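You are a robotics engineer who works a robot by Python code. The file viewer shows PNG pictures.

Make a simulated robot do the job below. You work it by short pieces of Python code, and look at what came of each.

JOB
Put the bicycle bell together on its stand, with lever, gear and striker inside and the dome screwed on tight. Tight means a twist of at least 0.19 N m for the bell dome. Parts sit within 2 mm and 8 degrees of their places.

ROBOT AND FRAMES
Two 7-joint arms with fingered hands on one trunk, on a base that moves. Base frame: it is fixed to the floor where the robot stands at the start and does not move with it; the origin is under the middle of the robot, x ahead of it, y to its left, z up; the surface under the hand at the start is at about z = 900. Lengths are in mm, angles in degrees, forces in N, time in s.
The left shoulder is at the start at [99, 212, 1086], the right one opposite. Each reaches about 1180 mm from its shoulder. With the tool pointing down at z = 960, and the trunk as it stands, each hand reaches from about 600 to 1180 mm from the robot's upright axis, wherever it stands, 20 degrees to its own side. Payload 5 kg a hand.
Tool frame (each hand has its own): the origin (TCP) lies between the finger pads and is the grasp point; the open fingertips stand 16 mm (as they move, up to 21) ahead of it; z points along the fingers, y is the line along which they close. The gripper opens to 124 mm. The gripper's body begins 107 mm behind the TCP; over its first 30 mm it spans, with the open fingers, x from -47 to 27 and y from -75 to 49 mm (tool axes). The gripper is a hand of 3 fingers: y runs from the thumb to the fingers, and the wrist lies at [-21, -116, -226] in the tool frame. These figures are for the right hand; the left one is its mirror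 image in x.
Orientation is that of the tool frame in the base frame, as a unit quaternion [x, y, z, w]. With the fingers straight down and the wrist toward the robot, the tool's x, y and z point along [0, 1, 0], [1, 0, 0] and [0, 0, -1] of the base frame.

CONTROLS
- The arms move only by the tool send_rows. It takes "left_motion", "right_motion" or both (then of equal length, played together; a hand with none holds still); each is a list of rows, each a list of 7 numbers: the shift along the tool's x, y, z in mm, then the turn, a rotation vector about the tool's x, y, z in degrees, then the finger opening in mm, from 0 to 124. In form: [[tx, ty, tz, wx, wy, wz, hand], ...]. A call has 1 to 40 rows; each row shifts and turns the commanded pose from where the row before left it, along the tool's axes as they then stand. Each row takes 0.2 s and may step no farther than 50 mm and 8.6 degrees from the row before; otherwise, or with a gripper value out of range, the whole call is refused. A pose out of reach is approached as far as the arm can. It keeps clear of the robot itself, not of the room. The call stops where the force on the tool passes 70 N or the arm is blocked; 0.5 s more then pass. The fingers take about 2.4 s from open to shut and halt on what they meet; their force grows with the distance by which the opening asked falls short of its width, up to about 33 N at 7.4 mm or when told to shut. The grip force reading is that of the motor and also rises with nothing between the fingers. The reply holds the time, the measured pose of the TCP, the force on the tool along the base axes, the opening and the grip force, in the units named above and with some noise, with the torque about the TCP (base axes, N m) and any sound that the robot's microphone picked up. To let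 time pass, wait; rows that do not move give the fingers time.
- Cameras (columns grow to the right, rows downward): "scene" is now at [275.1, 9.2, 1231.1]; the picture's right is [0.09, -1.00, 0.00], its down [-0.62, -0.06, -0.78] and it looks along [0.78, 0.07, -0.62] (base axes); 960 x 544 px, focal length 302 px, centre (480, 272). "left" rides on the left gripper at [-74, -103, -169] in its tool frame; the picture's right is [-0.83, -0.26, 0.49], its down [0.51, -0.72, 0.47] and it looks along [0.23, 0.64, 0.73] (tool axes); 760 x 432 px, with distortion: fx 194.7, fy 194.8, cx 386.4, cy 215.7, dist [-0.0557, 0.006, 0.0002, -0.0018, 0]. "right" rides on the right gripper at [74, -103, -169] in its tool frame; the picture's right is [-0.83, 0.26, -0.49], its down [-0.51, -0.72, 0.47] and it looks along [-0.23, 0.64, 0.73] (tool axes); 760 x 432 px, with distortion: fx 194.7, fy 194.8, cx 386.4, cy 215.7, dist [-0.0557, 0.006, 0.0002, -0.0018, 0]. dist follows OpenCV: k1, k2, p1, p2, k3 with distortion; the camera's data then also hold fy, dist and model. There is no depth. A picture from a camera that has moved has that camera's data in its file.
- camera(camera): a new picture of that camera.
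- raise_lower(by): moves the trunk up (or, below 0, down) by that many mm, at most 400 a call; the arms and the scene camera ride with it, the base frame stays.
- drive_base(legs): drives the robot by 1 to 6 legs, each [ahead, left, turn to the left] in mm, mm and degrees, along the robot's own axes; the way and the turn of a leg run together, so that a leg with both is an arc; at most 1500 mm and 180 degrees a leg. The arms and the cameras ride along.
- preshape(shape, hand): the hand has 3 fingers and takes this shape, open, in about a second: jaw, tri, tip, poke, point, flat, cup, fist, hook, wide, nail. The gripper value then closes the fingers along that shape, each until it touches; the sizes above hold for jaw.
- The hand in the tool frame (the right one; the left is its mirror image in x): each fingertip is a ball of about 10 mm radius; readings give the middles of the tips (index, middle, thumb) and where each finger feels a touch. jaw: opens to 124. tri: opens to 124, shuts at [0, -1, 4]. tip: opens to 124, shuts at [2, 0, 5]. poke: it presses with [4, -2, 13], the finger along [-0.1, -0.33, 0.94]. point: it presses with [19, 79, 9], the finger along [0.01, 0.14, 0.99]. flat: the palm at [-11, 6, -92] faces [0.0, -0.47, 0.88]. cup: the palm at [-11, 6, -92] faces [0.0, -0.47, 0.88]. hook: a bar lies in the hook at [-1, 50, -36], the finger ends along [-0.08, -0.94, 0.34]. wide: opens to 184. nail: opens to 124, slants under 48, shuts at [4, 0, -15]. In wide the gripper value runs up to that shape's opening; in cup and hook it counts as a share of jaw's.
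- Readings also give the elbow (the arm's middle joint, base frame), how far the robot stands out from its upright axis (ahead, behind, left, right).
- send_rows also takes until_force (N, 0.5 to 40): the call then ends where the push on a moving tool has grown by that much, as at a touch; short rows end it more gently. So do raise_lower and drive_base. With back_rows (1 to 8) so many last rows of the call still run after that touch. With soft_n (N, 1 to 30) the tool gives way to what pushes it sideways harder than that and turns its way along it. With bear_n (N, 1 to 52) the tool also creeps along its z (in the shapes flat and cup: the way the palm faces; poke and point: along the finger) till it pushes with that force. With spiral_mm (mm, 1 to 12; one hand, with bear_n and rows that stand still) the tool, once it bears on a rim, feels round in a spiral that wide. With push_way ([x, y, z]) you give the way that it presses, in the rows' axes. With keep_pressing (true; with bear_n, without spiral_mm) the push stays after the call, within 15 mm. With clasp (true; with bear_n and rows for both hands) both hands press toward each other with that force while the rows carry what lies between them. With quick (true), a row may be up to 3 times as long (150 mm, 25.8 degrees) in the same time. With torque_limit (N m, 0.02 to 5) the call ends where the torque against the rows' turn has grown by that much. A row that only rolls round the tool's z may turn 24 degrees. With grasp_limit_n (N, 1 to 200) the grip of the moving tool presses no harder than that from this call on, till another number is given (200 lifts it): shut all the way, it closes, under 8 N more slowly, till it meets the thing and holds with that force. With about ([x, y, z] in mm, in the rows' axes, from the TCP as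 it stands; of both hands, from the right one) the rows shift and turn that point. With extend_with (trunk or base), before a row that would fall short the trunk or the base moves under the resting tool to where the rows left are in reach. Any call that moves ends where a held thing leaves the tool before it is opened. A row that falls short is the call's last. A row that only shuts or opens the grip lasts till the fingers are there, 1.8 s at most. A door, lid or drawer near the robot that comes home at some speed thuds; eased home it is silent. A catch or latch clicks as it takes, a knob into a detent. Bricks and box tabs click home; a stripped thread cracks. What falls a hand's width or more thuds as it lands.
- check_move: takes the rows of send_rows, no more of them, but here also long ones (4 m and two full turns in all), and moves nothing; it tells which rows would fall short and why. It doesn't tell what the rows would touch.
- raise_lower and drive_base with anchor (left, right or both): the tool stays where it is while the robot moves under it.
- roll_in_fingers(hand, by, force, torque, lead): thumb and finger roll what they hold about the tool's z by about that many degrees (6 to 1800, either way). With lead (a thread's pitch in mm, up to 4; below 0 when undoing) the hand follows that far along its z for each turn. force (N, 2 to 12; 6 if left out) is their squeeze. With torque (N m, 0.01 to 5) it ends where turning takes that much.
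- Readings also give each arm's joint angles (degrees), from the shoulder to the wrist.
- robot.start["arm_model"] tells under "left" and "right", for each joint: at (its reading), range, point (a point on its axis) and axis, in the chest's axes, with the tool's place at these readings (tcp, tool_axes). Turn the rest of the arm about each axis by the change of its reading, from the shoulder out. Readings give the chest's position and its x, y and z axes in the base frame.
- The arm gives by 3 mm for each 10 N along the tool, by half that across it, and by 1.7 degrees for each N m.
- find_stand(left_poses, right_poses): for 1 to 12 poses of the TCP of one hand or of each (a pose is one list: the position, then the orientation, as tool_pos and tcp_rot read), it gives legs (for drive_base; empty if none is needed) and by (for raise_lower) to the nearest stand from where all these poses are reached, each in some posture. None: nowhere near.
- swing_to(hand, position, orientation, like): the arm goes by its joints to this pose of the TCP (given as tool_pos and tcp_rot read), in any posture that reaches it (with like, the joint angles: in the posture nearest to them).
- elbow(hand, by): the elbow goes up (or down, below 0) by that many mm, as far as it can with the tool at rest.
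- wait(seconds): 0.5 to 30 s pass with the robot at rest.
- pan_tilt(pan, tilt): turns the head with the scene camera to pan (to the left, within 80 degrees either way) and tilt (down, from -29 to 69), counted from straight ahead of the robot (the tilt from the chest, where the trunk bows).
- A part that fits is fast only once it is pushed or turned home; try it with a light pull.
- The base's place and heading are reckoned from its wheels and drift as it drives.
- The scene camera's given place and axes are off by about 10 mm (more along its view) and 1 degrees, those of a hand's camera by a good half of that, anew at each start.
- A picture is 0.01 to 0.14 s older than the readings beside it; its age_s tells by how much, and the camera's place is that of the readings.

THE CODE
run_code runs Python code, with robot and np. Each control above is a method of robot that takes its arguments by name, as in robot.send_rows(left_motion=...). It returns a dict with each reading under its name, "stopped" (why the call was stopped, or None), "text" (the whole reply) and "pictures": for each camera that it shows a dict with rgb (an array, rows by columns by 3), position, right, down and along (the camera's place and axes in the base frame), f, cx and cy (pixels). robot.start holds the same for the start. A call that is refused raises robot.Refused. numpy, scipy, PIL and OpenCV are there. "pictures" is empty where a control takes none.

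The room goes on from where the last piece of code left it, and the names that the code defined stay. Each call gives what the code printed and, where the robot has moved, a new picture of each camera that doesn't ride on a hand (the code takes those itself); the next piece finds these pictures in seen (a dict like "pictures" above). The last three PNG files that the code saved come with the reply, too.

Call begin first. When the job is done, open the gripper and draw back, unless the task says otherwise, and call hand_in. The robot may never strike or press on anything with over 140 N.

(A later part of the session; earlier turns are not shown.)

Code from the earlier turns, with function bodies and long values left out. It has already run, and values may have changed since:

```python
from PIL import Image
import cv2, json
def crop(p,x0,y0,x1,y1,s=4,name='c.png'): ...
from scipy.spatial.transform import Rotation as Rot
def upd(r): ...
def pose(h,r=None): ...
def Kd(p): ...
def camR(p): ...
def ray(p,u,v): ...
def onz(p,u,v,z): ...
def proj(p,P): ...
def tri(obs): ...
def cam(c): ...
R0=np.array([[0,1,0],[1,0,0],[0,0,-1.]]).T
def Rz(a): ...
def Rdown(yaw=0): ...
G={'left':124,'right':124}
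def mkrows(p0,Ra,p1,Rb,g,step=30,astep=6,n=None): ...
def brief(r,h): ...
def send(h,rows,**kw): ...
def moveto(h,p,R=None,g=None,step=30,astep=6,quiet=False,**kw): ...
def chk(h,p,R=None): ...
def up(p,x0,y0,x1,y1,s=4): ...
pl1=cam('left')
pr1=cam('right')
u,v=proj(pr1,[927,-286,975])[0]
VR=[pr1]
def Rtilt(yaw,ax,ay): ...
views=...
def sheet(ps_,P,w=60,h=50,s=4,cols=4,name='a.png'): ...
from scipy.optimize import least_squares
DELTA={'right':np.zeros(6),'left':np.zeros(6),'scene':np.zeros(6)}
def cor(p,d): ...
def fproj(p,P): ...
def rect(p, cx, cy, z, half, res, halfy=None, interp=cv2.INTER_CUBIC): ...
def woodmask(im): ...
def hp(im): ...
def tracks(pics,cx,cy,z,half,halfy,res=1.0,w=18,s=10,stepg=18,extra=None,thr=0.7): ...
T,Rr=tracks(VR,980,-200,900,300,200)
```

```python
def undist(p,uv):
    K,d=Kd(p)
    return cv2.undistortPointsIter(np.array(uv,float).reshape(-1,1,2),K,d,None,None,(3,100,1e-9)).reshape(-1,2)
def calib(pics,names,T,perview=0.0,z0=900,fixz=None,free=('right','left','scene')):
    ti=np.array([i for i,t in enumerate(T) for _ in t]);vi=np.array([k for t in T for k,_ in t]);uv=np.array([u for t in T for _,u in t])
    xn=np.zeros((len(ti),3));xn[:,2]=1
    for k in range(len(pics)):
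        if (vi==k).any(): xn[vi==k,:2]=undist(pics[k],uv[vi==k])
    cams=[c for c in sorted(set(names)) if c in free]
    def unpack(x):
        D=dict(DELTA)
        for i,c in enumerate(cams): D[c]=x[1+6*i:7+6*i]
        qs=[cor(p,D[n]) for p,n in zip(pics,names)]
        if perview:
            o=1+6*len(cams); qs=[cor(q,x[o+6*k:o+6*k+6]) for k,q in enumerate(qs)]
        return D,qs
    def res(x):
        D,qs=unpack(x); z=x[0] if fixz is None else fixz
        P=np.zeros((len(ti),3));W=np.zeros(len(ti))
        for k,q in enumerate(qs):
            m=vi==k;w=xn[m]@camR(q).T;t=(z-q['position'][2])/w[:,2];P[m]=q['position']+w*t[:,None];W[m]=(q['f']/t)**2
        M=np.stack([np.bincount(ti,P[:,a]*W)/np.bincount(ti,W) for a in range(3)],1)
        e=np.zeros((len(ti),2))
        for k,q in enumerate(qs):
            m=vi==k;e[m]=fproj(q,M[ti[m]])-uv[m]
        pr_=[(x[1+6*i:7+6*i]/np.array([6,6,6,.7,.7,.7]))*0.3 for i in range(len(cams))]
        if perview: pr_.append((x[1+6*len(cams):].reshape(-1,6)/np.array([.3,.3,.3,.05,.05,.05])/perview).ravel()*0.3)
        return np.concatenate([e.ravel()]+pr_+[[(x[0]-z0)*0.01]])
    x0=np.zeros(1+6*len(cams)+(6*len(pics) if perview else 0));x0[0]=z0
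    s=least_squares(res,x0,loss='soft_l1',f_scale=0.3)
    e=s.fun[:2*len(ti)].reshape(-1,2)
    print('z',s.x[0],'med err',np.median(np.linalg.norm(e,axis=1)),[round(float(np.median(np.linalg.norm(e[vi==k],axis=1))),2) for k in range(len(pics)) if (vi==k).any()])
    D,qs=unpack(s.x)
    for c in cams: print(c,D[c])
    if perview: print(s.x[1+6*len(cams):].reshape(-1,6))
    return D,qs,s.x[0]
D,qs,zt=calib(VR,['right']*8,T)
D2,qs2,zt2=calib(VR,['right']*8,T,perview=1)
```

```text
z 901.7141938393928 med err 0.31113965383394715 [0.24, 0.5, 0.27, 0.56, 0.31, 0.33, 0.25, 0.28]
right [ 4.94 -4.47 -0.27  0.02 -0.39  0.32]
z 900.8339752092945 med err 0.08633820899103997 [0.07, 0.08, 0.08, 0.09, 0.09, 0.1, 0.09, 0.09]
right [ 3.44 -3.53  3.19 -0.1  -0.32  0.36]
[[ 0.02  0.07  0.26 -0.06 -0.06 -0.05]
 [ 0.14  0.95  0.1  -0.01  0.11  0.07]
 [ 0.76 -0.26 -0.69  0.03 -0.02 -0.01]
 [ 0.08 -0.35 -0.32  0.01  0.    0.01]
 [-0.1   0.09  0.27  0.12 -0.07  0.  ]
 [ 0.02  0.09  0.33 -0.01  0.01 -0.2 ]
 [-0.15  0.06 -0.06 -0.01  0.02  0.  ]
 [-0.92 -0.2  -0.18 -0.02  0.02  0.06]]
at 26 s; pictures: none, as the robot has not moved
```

```python
for i in range(4):
    p=cam('right'); r=upd(robot.wait(seconds=0.5)); print(p['position'],np.array(p['along'])*1000,r['right_tool_pos'],r['robot x, y, heading'],r['chest position'])
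DELTA['right']=D2['right']
QR=qs2
def rsheet(qs,cx,cy,z,half,res,cols=4,name='a.png',grid=None):
    ims=[rect(q,cx,cy,z,half,res)[0] for q in qs]
    if grid:
        for im in ims:
            for a in np.arange(-(half//grid)*grid,half+.01,grid):
                k=int((half-a)/res)
                for b in np.arange(-(half//grid)*grid,half+.01,grid):
                    j=int((half-b)/res); cv2.drawMarker(im,(j,k),(0,255,0) if (a or b) else (255,0,255),cv2.MARKER_CROSS,5,1)
    while len(ims)%cols: ims.append(np.zeros_like(ims[0]))
    Image.fromarray(np.vstack([np.hstack(ims[i:i+cols]) for i in range(0,len(ims),cols)])).save(name)
rsheet(QR,920,-282,970,45,0.2,grid=10)
```

```text
[ 886.6 -183.6 1240.9] [ 509.8 -423.2 -749. ] [960.2, -299.6, 1080.3] [1.2, -0.7, -0.1] [83.3, -0.6, 1097.4]
[ 886.6 -183.6 1240.9] [ 509.8 -423.2 -749. ] [960.2, -299.7, 1080.3] [1.2, -0.7, -0.1] [83.3, -0.6, 1097.4]
[ 886.6 -183.6 1240.9] [ 509.8 -423.2 -749. ] [960.2, -299.7, 1080.3] [1.2, -0.7, -0.1] [83.3, -0.6, 1097.4]
[ 886.6 -183.6 1240.9] [ 509.8 -423.2 -749. ] [960.2, -299.7, 1080.3] [1.2, -0.7, -0.1] [83.3, -0.6, 1097.4]
at 28 s; pictures: scene, a.png
```

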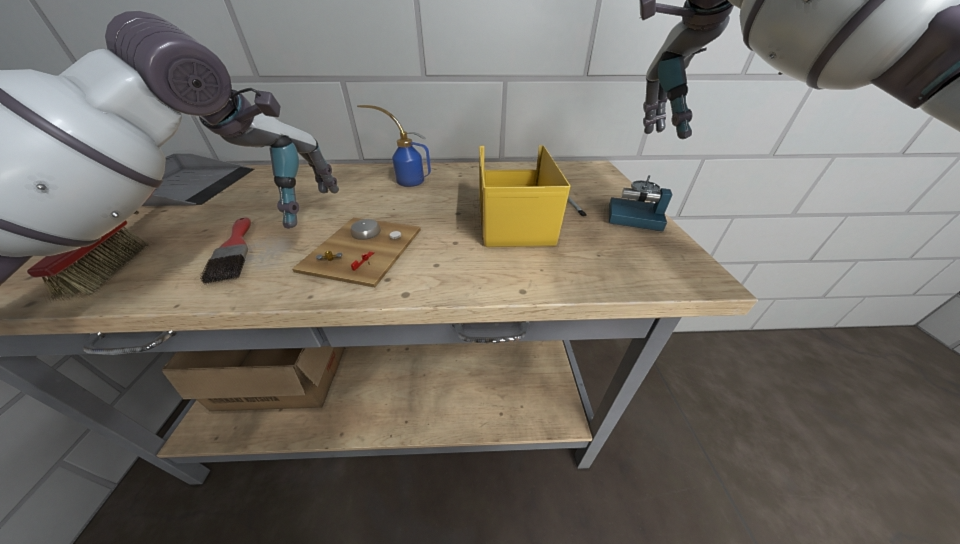

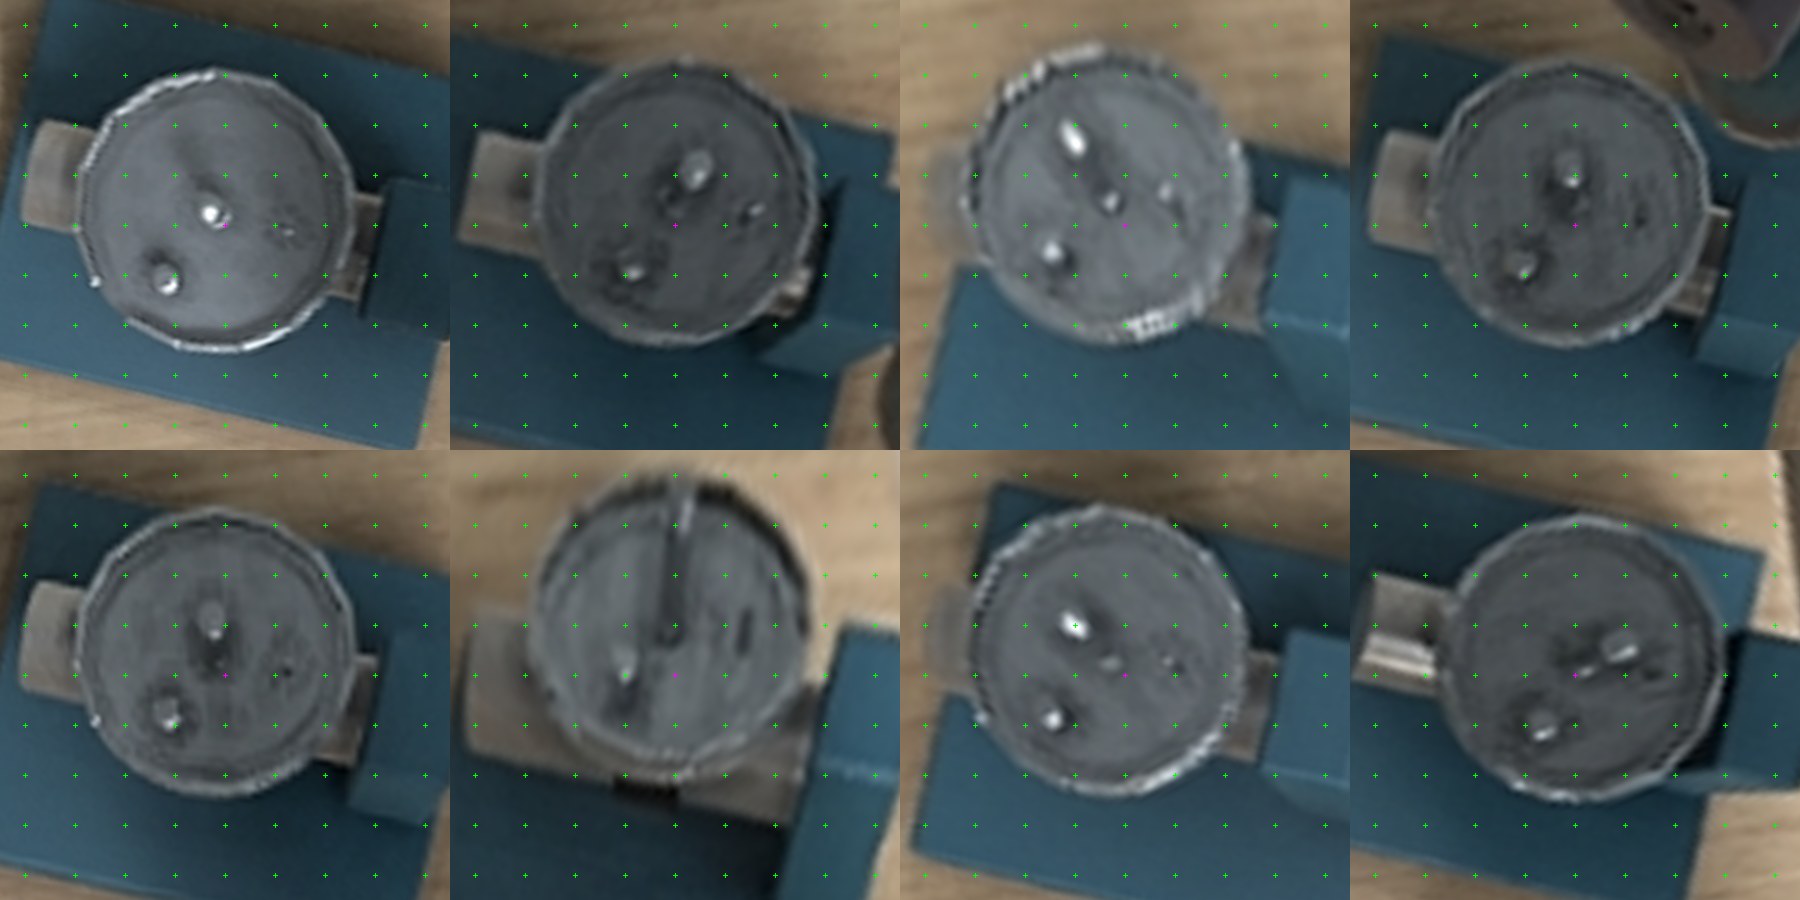

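```python
r=moveto('right',[1000,-390,1080],Rdown(0))
r=upd(robot.preshape(shape='tip',hand='right')); print(r['right_fingertips'])
def grip(h,g,**kw):
    G[h]=g
    r=send(h,[[0,0,0,0,0,0,g]],**kw); return r
r=grip('right',20); print(r['right_fingertips'],r['right_grip_width'])
def shot(h):
    upd(robot.wait(seconds=0.5)); p=cam(h); p['tool']=pose(h); p['name']=h; return p
def safe(h,p,R):
    p0,Ra=pose(h)
    c=robot.check_move(**{h+'_motion':mkrows(p0,Ra,p,R,G[h],45,8)})
    ok=c['text'].startswith('every row')
    if not ok: print('NOT OK',p,c['text'])
    return ok
moveto('right',[1040,-385,1040],Rdown(0))
if safe('right',[1040,-385,945],Rdown(0)):
    moveto('right',[1040,-385,945],Rdown(0),step=15,until_force=8)
    VR.append(shot('right'))
up(VR[-1],0,0,760,432,2).save('a.png')
u,v=proj(VR[-1],[923,-280,972])[0]
up(VR[-1],u-90,v-75,u+90,v+75,6).save('b.png')
```

```text
right pos [ 999.4 -390.5 1080.9] yaw -0.0 z [-0. -0. -1.] F [1.0, 0.6, -0.3] T [-0.04, -0.04, 0.01] w 123.7 gf 0.2 stop None
[[-0.7, 71.2, 3.4], [-13.0, -4.5, -52.2], [0.3, -71.5, 2.0]]
[[1.8, 18.5, 4.5], [-13.2, -4.1, -57.0], [0.3, -21.2, 2.9]] 22.1
right pos [1040.7 -385.2 1038. ] yaw -0.2 z [ 0. -0. -1.] F [-0.4, 0.1, 0.0] T [-0.01, 0.0, 0.02] w 22.1 gf 0.0 stop None
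right pos [1039.9 -387.1  945.2] yaw 0.2 z [-0.  0. -1.] F [0.0, 0.0, -0.1] T [-0.03, 0.02, -0.01] w 22.1 gf 0.2 stop None
at 41 s; pictures: scene, a.png, b.png
```

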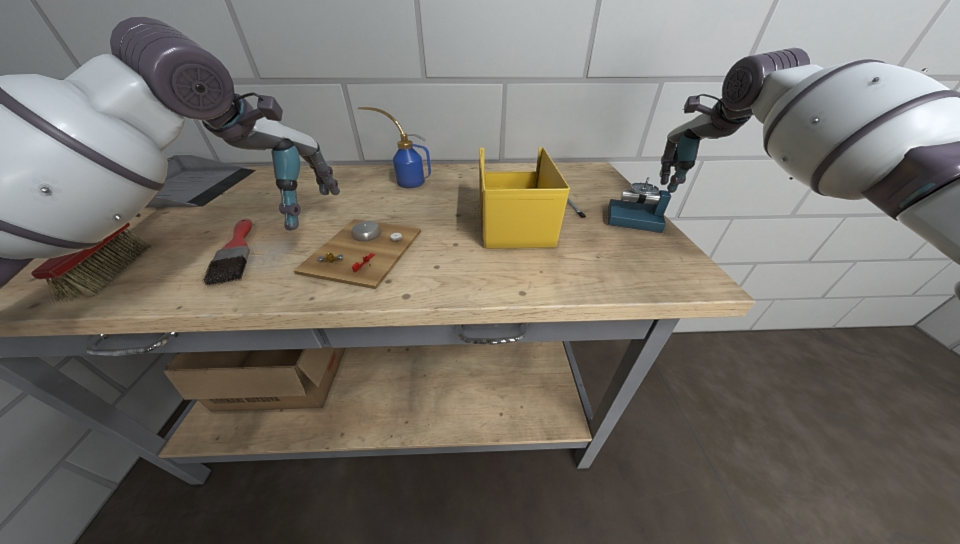

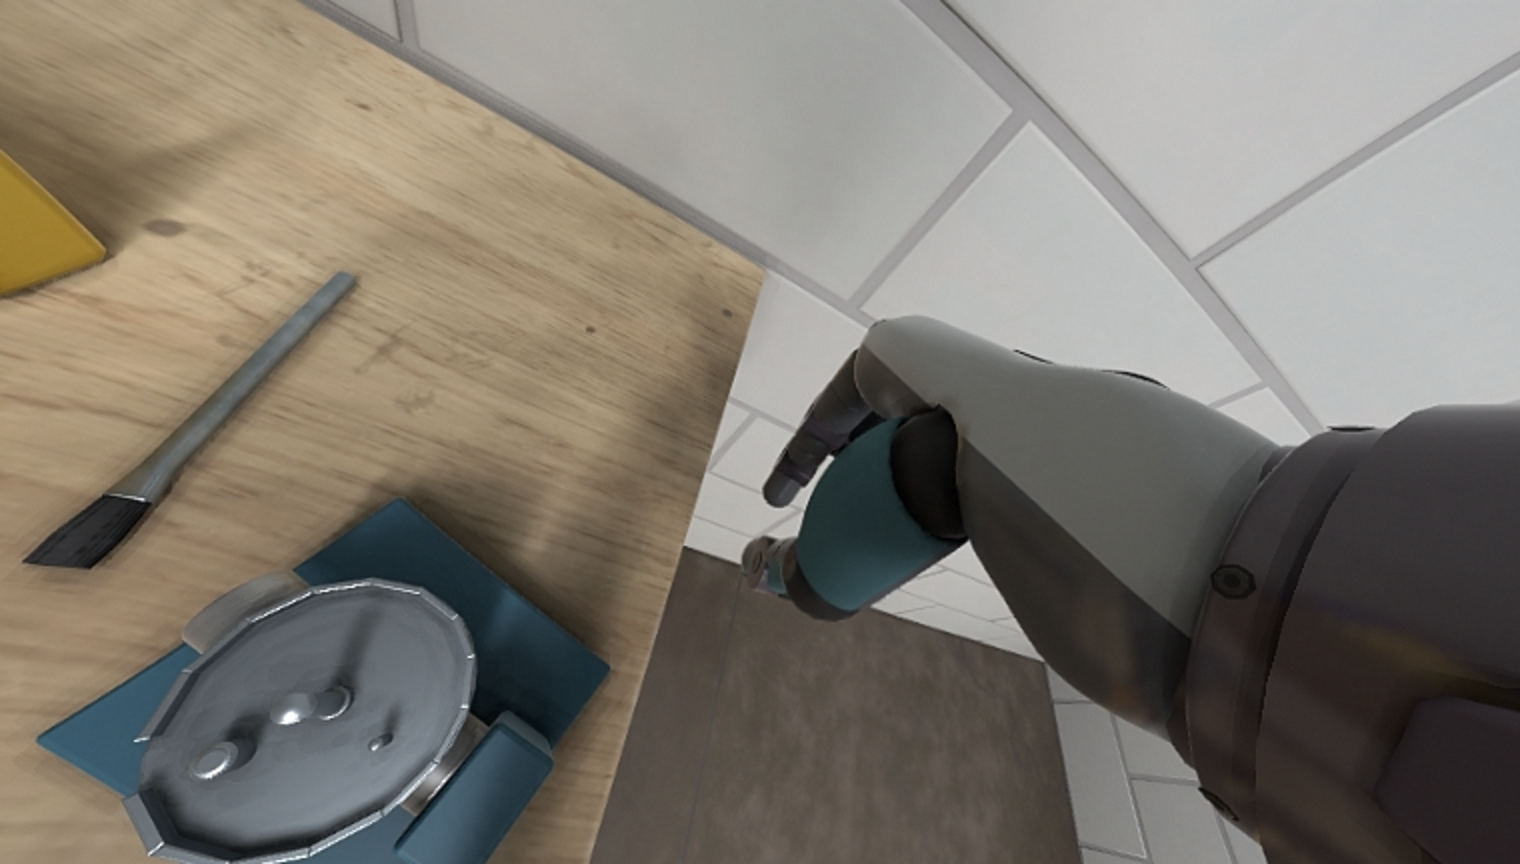

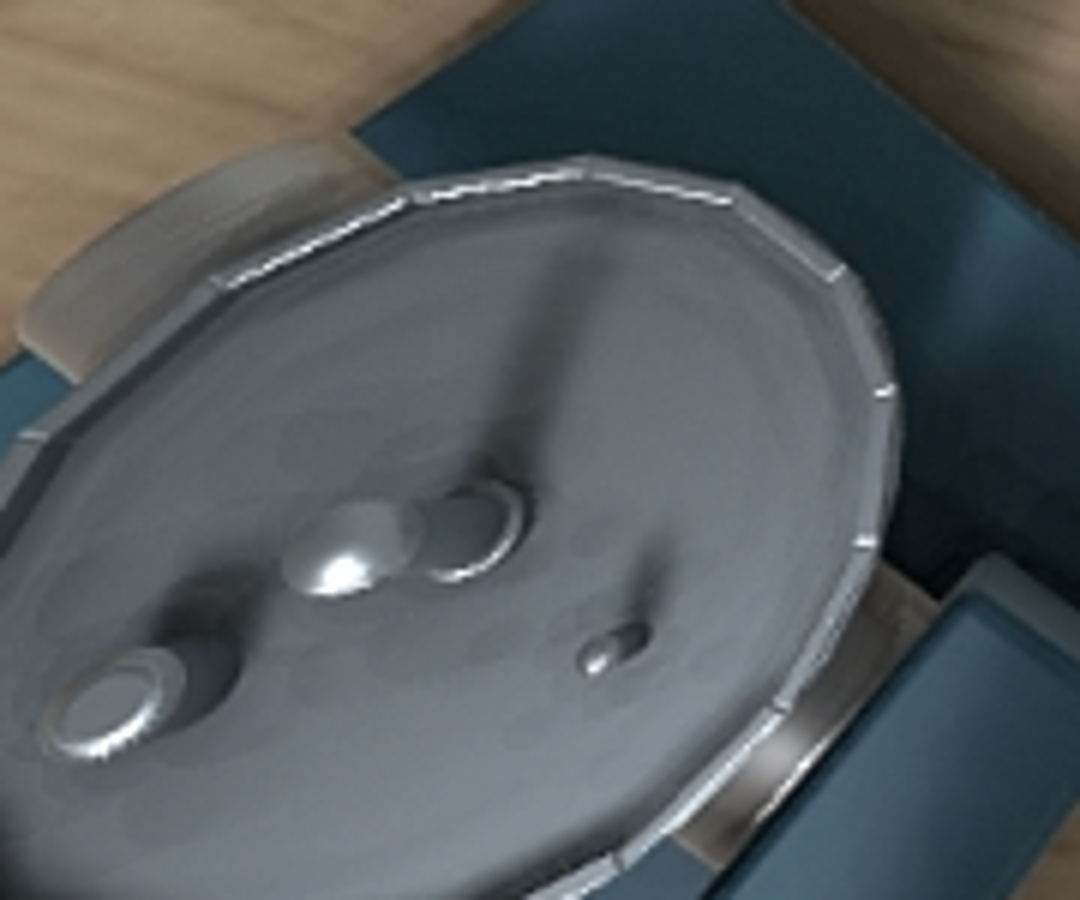

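```python
moveto('right',[1015,-400,950],Rdown(0),step=15,until_force=8); VR.append(shot('right'))
Rs=Rtilt(0,0,-25)
if safe('right',[1040,-410,975],Rs):
    moveto('right',[1040,-410,975],Rs,step=15,astep=4); VR.append(shot('right'))
Rs=Rtilt(0,0,-45)
if safe('right',[1035,-410,975],Rs):
    r=moveto('right',[1035,-410,975],Rs,step=15,astep=4); VR.append(shot('right')); print(r['right_elbow'])
for p,n in zip(VR[-3:],'abc'):
    u,v=proj(cor(p,DELTA['right']),[923,-280,975])[0]
    up(p,u-120,v-90,u+120,v+90,5).save(n+'.png')
```

```text
right pos [1015.1 -398.9  951.8] yaw 0.2 z [-0.  0. -1.] F [0.5, 0.2, 0.8] T [0.01, 0.03, 0.01] w 22.1 gf 0.1 stop None
right pos [1040.  -410.   973.9] yaw 0.0 z [ 0.42 -0.01 -0.91] F [0.1, -1.0, 0.3] T [0.0, -0.01, 0.0] w 22.1 gf 0.1 stop None
right pos [1034.2 -409.9  975.9] yaw -0.0 z [ 0.71  0.   -0.71] F [-0.3, -0.2, 0.5] T [-0.02, 0.0, 0.01] w 22.1 gf 0.1 stop None
[384.7, -582.6, 977.8]
at 47 s; pictures: scene, a.png, b.png, c.png
```

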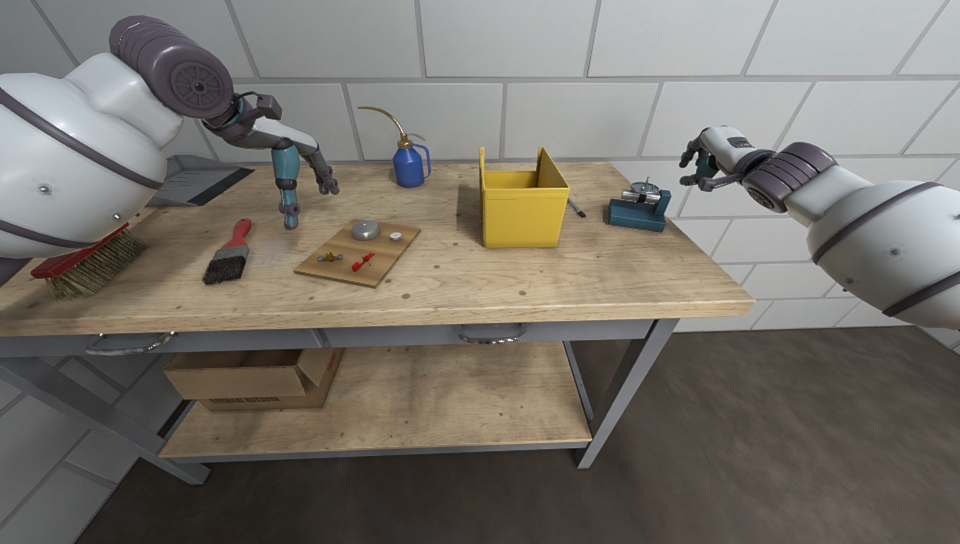

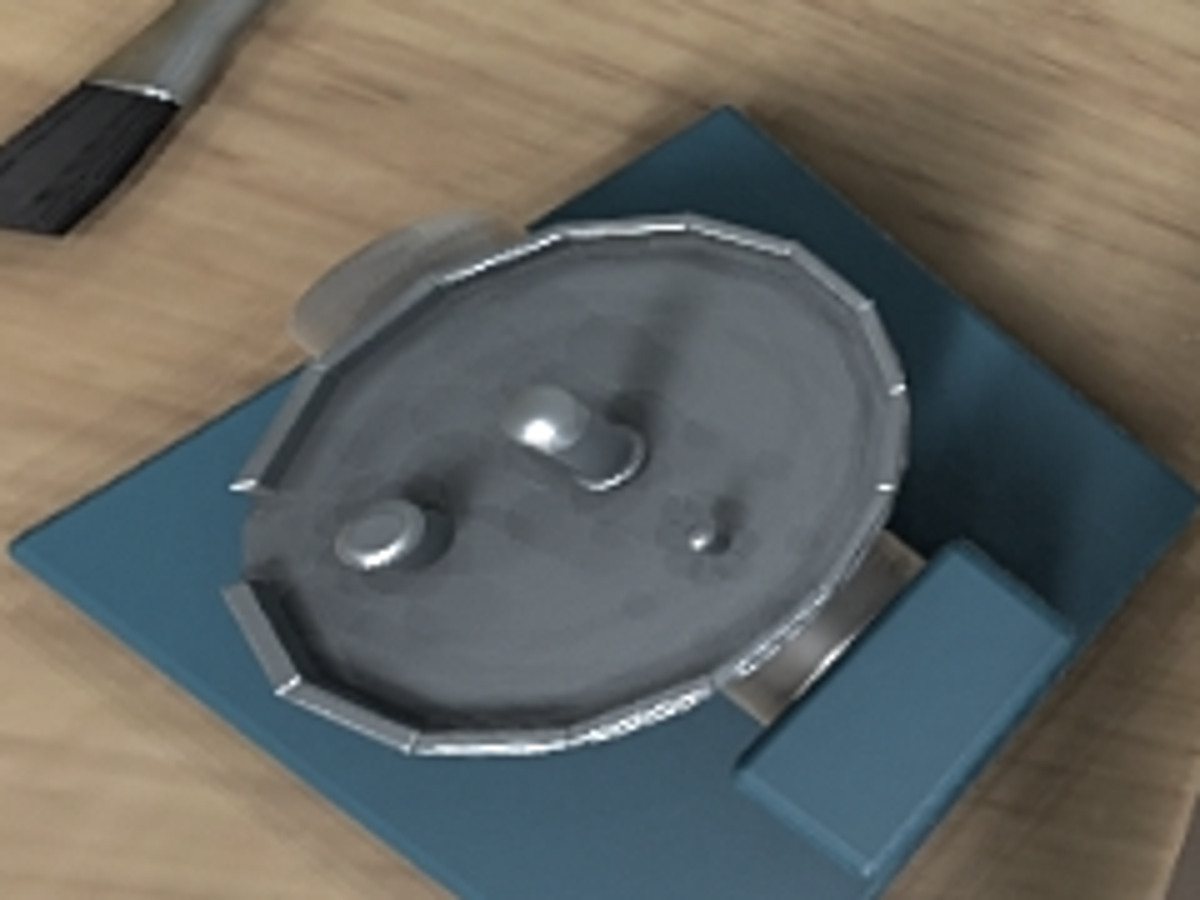

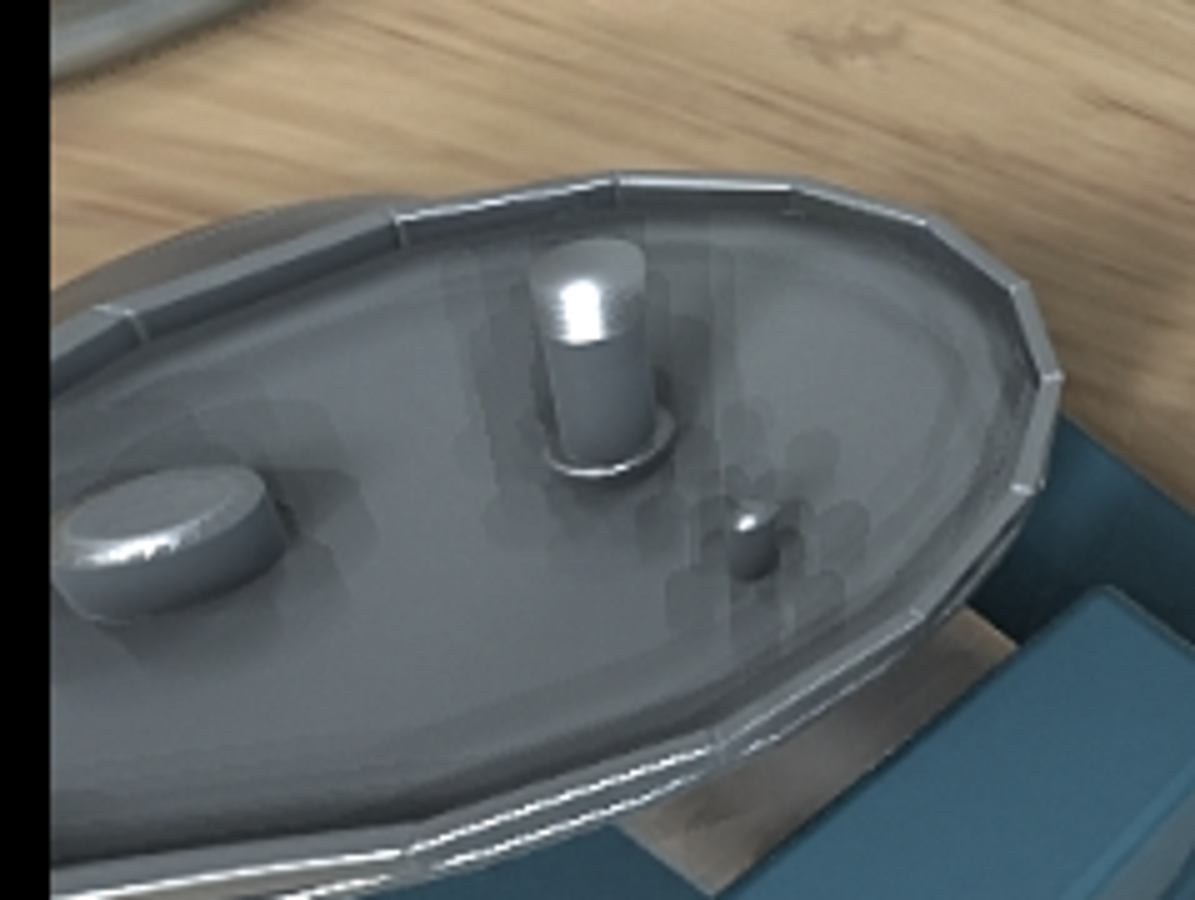

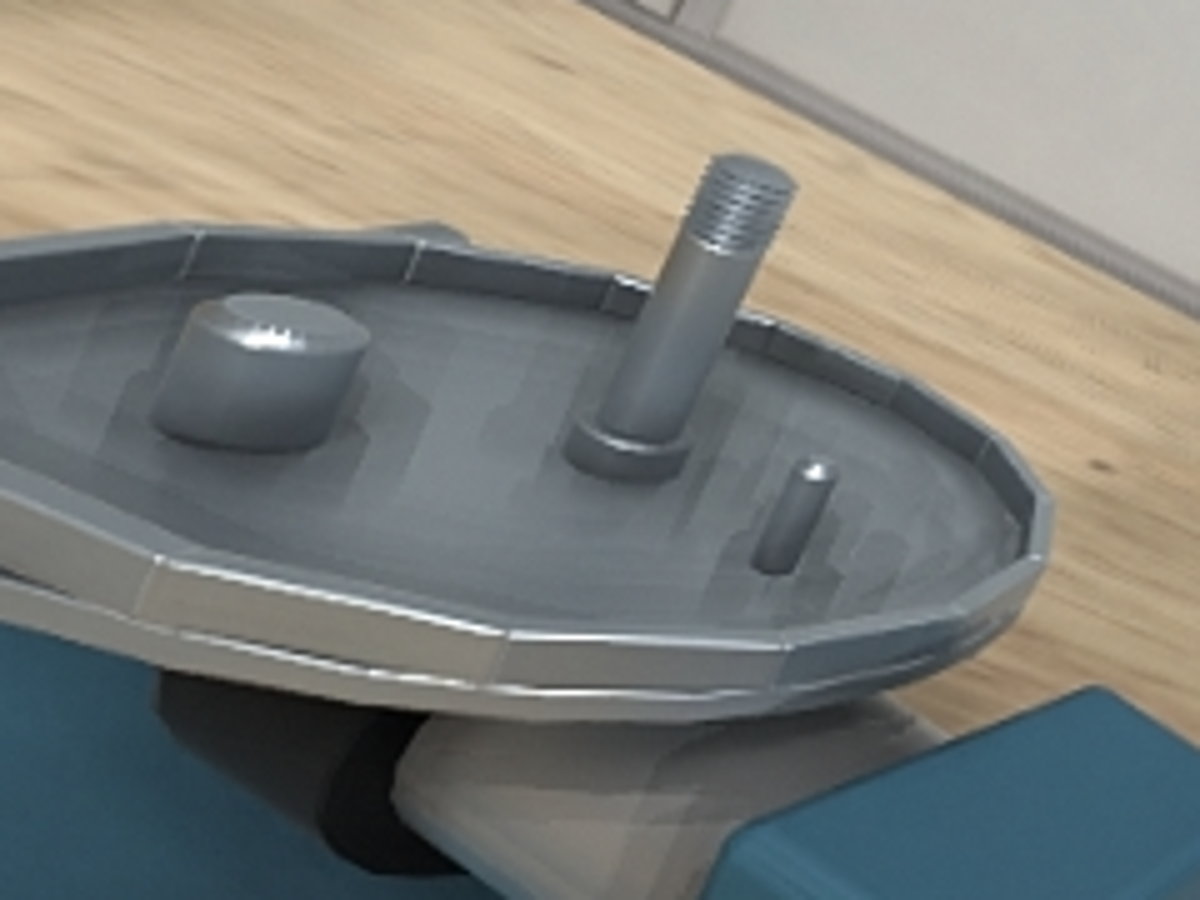

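```python
def tracks2(pics,names,cx,cy,z,half,halfy,**kw):
    qs=[cor(p,DELTA[n]) for p,n in zip(pics,names)]
    return tracks(qs,cx,cy,z,half,halfy,**kw)
T,Rr=tracks2(VR,['right']*12,980,-200,901,300,200,stepg=14)
print(len(T),np.bincount([k for t in T for k,_ in t]))
D2,QR,zt=calib(VR,['right']*12,T,perview=2)
# crop origins used in the last three pictures
org=[]
for p in VR[-3:]:
    u,v=proj(cor(p,DELTA['right']),[923,-280,975])[0]; org.append((int(u-120),int(v-90)))
u,v=proj(VR[8],[923,-280,972])[0]; o8=(int(u-90),int(v-75))
def px(o,s,x,y): return o[0]+(x+.5)/s-.5,o[1]+(y+.5)/s-.5
def T4(a8,a9,a10,a11):
    obs=[]
    for k,o,s,a in [(8,o8,6,a8),(9,org[0],5,a9),(10,org[1],5,a10),(11,org[2],5,a11)]:
        if a is not None: obs.append((QR[k],)+px(o,s,*a))
    X,e=tri(obs); print(X,np.round(e,1).tolist()); return X
post=T4((347,548),(548,416),(588,270),(753,172))
lpin=T4((108,703),(378,530),(160,505),(290,311))
gpin=T4((597,657),(702,537),(752,514),(818,465))
n1=T4(None,(231,488),None,None) if 0 else None
```

```text
281 [225 232 236 143 231 216 249 248 198 204 174 115]
z 901.1710742597868 med err 0.09830579210956152 [0.08, 0.11, 0.09, 0.09, 0.12, 0.12, 0.1, 0.11, 0.08, 0.09, 0.09, 0.09]
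right [ 4.22 -4.25  2.44 -0.02 -0.4   0.26]
[[ 0.04 -0.45  0.48 -0.13 -0.06 -0.05]
 [ 0.06  1.07  0.14 -0.02  0.11  0.09]
 [ 1.23 -0.15 -0.77 -0.02 -0.01 -0.02]
 [ 0.13 -0.5  -0.37 -0.05  0.02 -0.01]
 [-0.27  0.13  0.47  0.11 -0.06  0.02]
 [-0.02  0.24  0.57 -0.01  0.01 -0.17]
 [-0.2  -0.09  0.03 -0.07  0.01  0.02]
 [-1.22 -0.24 -0.44 -0.04  0.11  0.04]
 [ 0.23  0.21 -0.09  0.07 -0.07  0.03]
 [ 0.05  0.24  0.04  0.14 -0.08  0.04]
 [-0.22  0.18  0.06  0.07 -0.   -0.04]
 [ 0.21 -0.32 -0.18 -0.    0.04 -0.01]]
[ 922.92 -281.11 1000.01] [[-0.7, 0.6], [-1.7, -0.2], [1.2, -0.2], [1.4, 1.2]]
[ 909.93 -271.5   983.89] [[-0.1, 0.0], [-0.3, 0.2], [-0.4, -0.3], [0.9, 0.5]]
[ 919.63 -294.94  984.58] [[0.1, 0.2], [-0.5, -0.1], [0.1, -0.2], [0.5, 0.4]]
at 47 s; pictures: none, as the robot has not moved
```

```python
DELTA['right']=D2['right']; ZT=zt
def circ(c,z,r,n=48):
    a=np.linspace(0,2*np.pi,n+1); return np.stack([c[0]+r*np.cos(a),c[1]+r*np.sin(a),np.full(n+1,z)],1)
def ov(q,P,curves,w=100,h=75,s=6):
    u,v=fproj(q,np.array(P,float)); x0,y0=int(u-w),int(v-h)
    im=np.array(up(q,x0,y0,x0+2*w,y0+2*h,s))
    for c in curves:
        uv=(fproj(q,c)-[x0,y0]+.5)*s-.5
        cv2.polylines(im,[np.round(uv*16).astype(np.int32)],False,(0,255,0),1,cv2.LINE_AA,4)
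    return im
cv=[circ(post,1000,2.5),circ(post,979,3.5),circ(post,976,3.5),circ(lpin,983.9,2.2),circ(lpin,976,3),circ(gpin,976,1),circ(gpin,984,1),circ(post,980,27.5)]
Image.fromarray(np.vstack([np.hstack([ov(QR[k],[920,-281,982],cv,90,60,5) for k in ks]) for ks in ((8,9),(10,11))])).save('a.png')
rsheet([QR[8],QR[9]],923,-281,980,35,0.08,cols=2,name='b.png',grid=5)
```

```text
at 47 s; pictures: a.png, b.png
```

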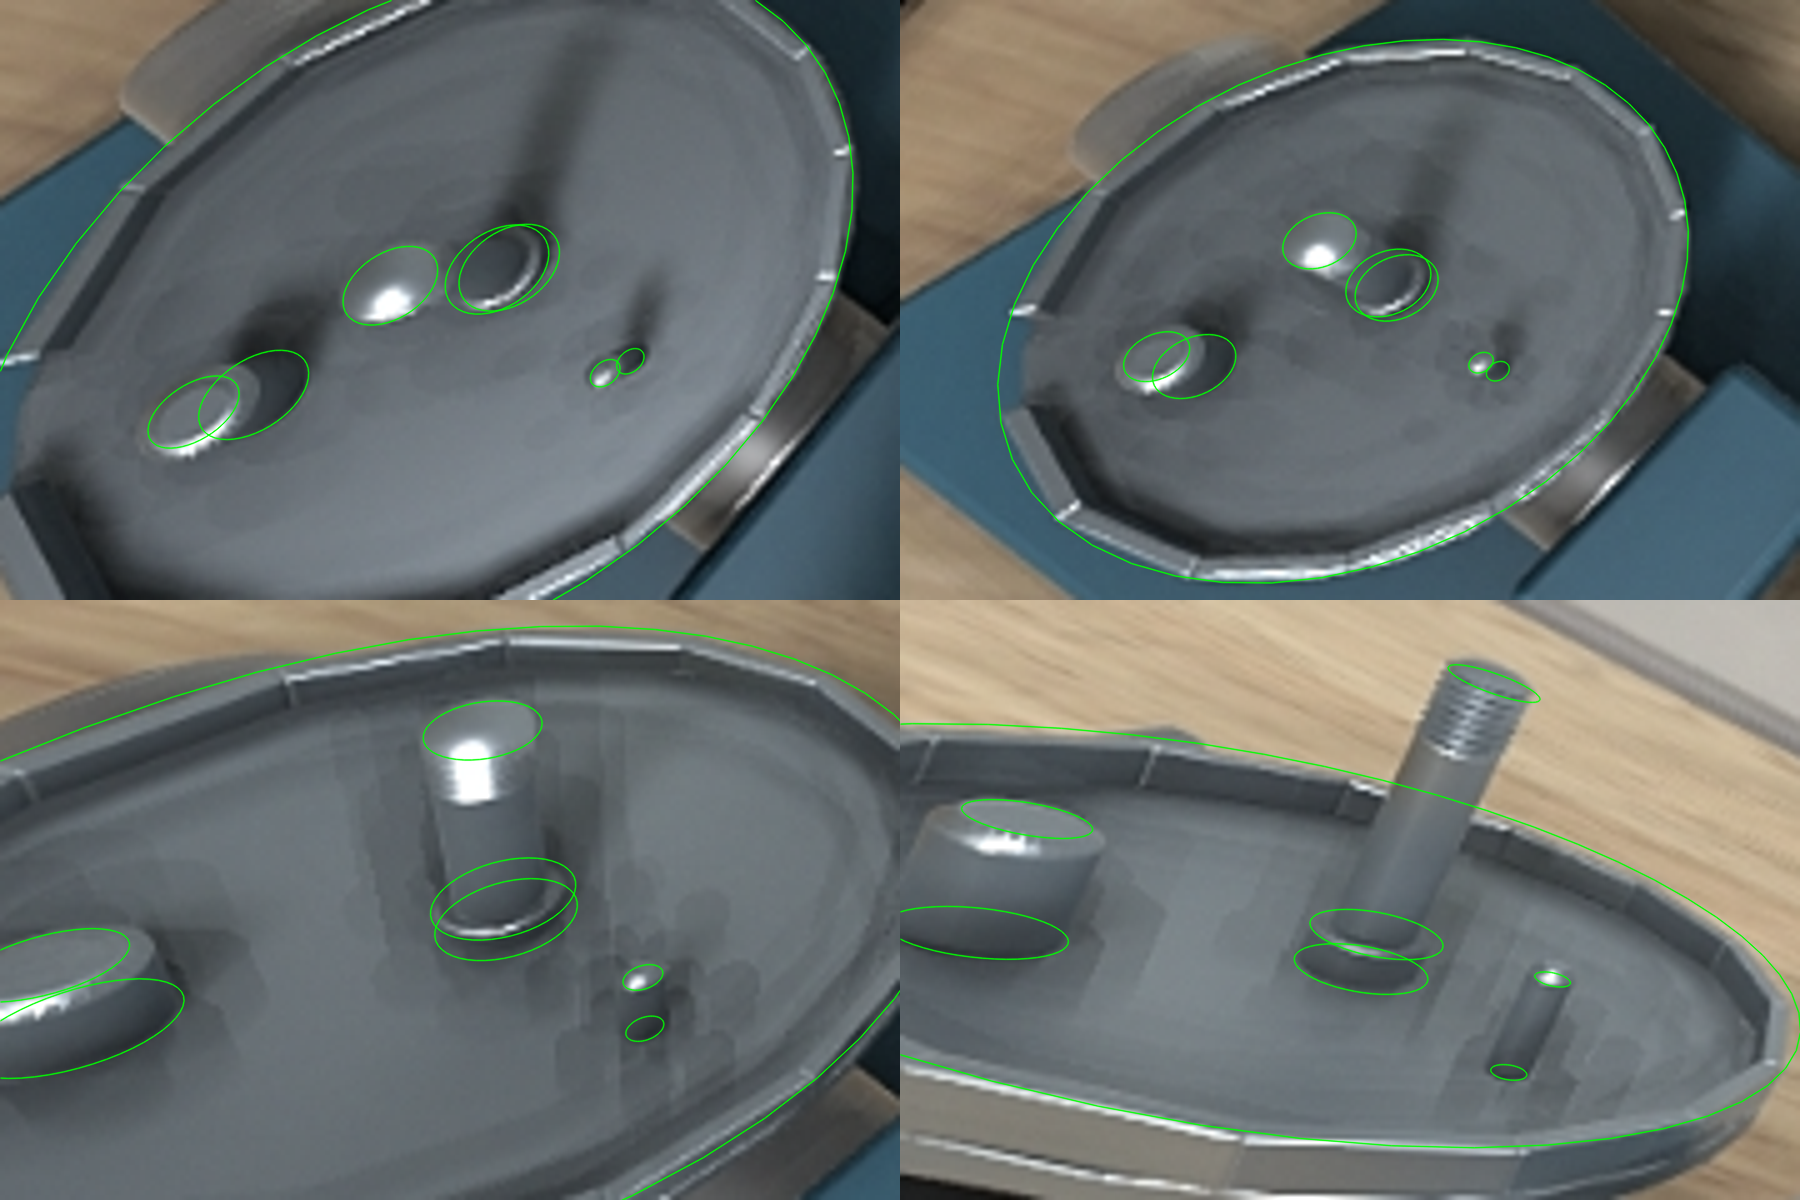

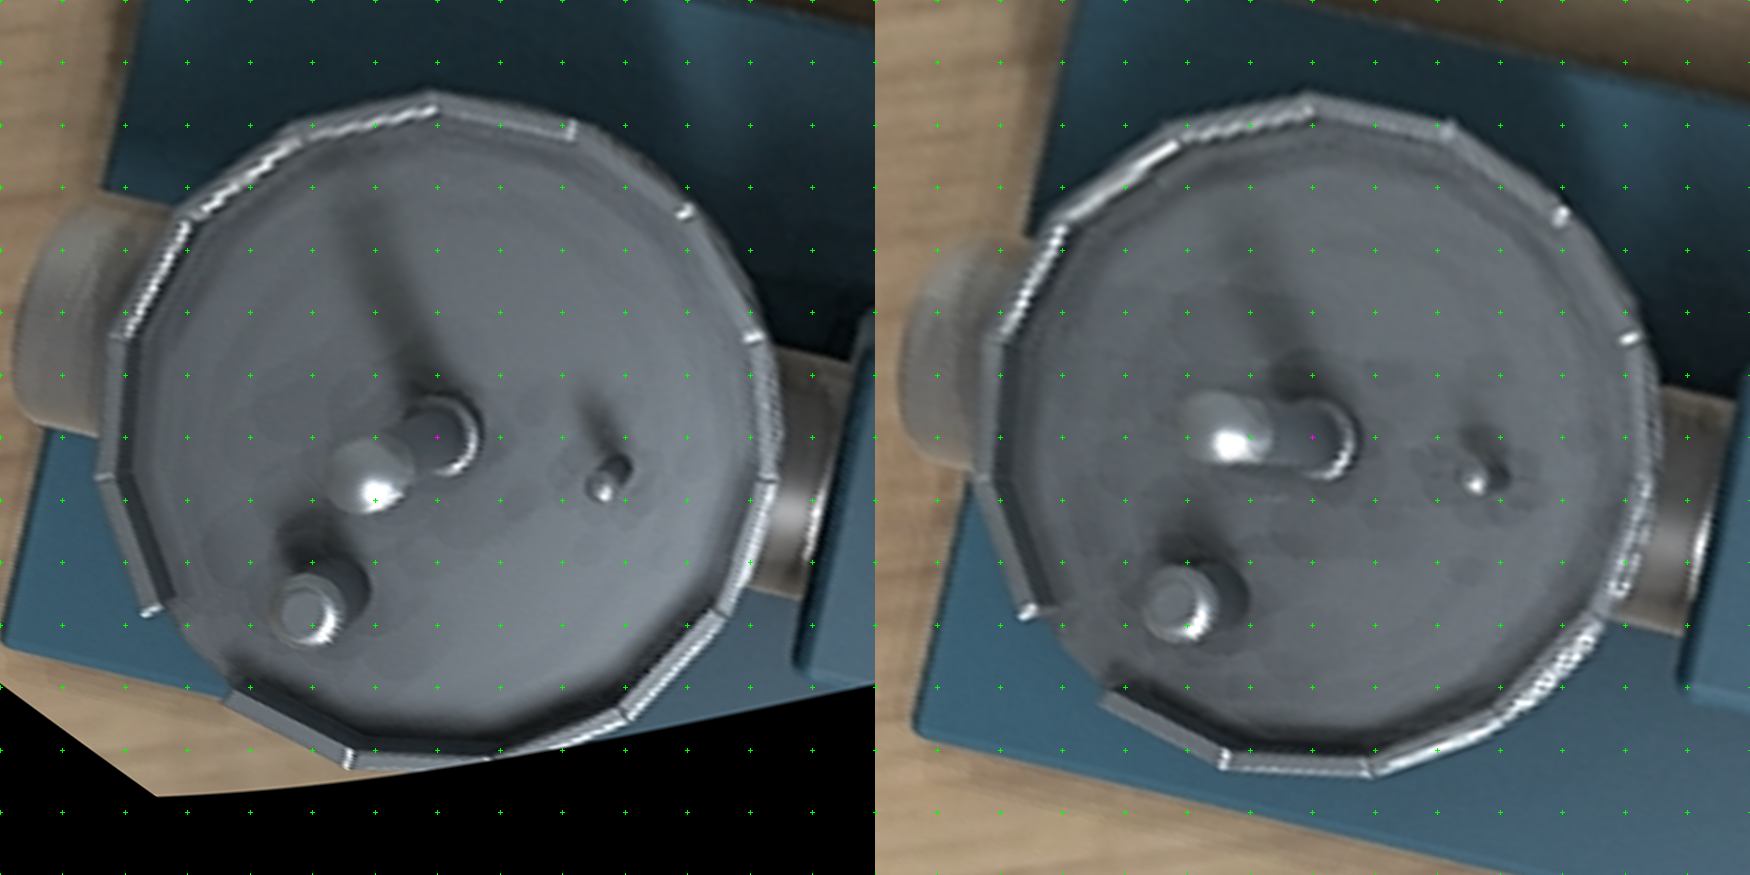

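```python
POST=np.array([922.9,-281.0,1000.3]);LPIN=np.array([909.9,-271.5,984.]);GPIN=np.array([919.6,-294.9,985.]);FLOOR=976
moveto('right',[1020,-410,1110],Rtilt(0,0,-30))
moveto('left',[760,400,1100],Rdown(0))
moveto('left',[680,560,1120],Rdown(10))
moveto('right',[880,-250,1120],Rdown(10))
for y in (0,30,60,82,100):
    print(y,safe('right',[700,260,915],Rdown(y)))
q=cor(pl1,np.zeros(6))
for n,(x,y) in dict(tooth=(683,493),hub=(750,618),pad=(885,890),pin=(902,683),st=(385,840),w1=(470,767),w2=(305,912),gear=(603,135),dome=(214,228)).items():
    print(n,onz(q,*px((430,190),6,x,y),915))
```

```text
right pos [1019.5 -410.4 1111.1] yaw 0.3 z [ 0.5  -0.01 -0.86] F [0.2, 0.4, -0.2] T [0.02, -0.01, -0.03] w 22.1 gf 0.0 stop None
left pos [ 760.9  398.3 1099.6] yaw 0.0 z [ 0. -0. -1.] F [-0.1, -0.8, 0.0] T [-0.01, 0.0, 0.02] w 123.7 gf 0.0 stop None
left pos [ 680.2  560.  1121.9] yaw 9.8 z [ 0.  0. -1.] F [0.6, -0.4, 0.5] T [-0.03, -0.01, -0.04] w 123.7 gf 0.1 stop None
right pos [ 882.2 -249.8 1120.3] yaw 10.1 z [ 0.  0. -1.] F [-0.1, -0.3, 0.4] T [0.0, 0.01, -0.01] w 22.1 gf 0.0 stop None
0 True
30 True
60 True
82 True
100 True
tooth [722.47 251.04 915.  ]
hub [703.26 254.84 915.  ]
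pad [667.91 262.65 915.  ]
pin [688.35 243.9  915.  ]
st [695.67 318.36 915.  ]
w1 [700.22 301.5  915.  ]
w2 [690.83 334.56 915.  ]
gear [781.11 221.49 915.  ]
dome [802.6  289.03 915.  ]
at 54 s; pictures: scene
```

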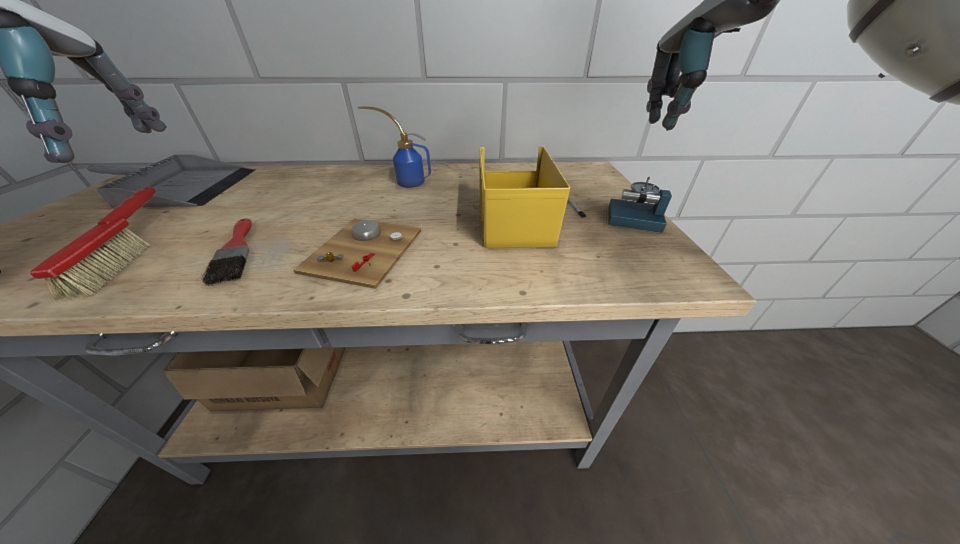

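```python
def Rp(yaw,pitch): return Rz(yaw)@Rot.from_euler('y',-pitch,degrees=True).as_matrix()@R0
r=moveto('right',[740,100,1120],Rdown(50)); print(r['right_elbow'])
VB=[]
for p,R in [([760,300,1050],Rdown(60)),([820,310,975],Rdown(60)),([740,300,975],Rdown(78)),([830,250,975],Rp(30,20)),([840,230,970],Rp(25,38))]:
    if safe('right',p,R):
        r=moveto('right',p,R,step=20,astep=5); print(r['right_elbow'],r['right_joint angles']); VB.append(shot('right'))
up(VB[1],0,0,760,432,2).save('a.png')
up(VB[-1],0,0,760,432,2).save('b.png')
```

```text
right pos [ 739.1  100.1 1120.5] yaw 49.8 z [-0.  0. -1.] F [0.7, 0.4, 0.8] T [0.03, -0.03, 0.03] w 22.1 gf 0.1 stop None
[546.3, -368.6, 1141.2]
right pos [ 760.5  299.6 1050.5] yaw 60.0 z [-0.  0. -1.] F [0.0, -0.3, -0.2] T [0.0, 0.0, -0.01] w 22.1 gf 0.1 stop None
[576.7, -201.8, 1121.9] [128.1, 2.7, -69.2, 77.4, 78.5, -74.7, 14.2]
right pos [820.9 312.5 976.4] yaw 60.5 z [-0. -0. -1.] F [-0.6, 0.1, 0.3] T [-0.02, -0.06, 0.01] w 22.1 gf 0.1 stop None
[574.9, -174.1, 1080.4] [123.2, -0.6, -71.1, 67.0, 76.6, -69.7, 5.4]
right pos [739.2 298.6 973.2] yaw 77.8 z [ 0.01  0.   -1.  ] F [-0.1, -0.1, -0.3] T [-0.02, -0.03, 0.03] w 22.1 gf 0.0 stop None
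[577.6, -207.2, 1055.1] [121.0, 3.7, -68.6, 79.3, 83.2, -72.4, -4.9]
right pos [830.1 250.9 975.5] yaw 29.4 z [ 0.29  0.17 -0.94] F [-0.4, 0.1, -0.2] T [-0.01, 0.02, -0.01] w 22.1 gf 0.1 stop None
[572.2, -272.5, 1025.2] [117.5, 11.3, -71.7, 93.8, 38.8, -69.4, 52.2]
right pos [839.2 229.4 971.4] yaw 25.3 z [ 0.56  0.26 -0.79] F [0.4, 0.5, -0.1] T [-0.01, 0.01, 0.01] w 22.1 gf 0.1 stop None
[554.6, -307.4, 968.6] [110.5, 15.6, -73.3, 102.8, 12.3, -65.1, 64.8]
at 70 s; pictures: scene, a.png, b.png
```

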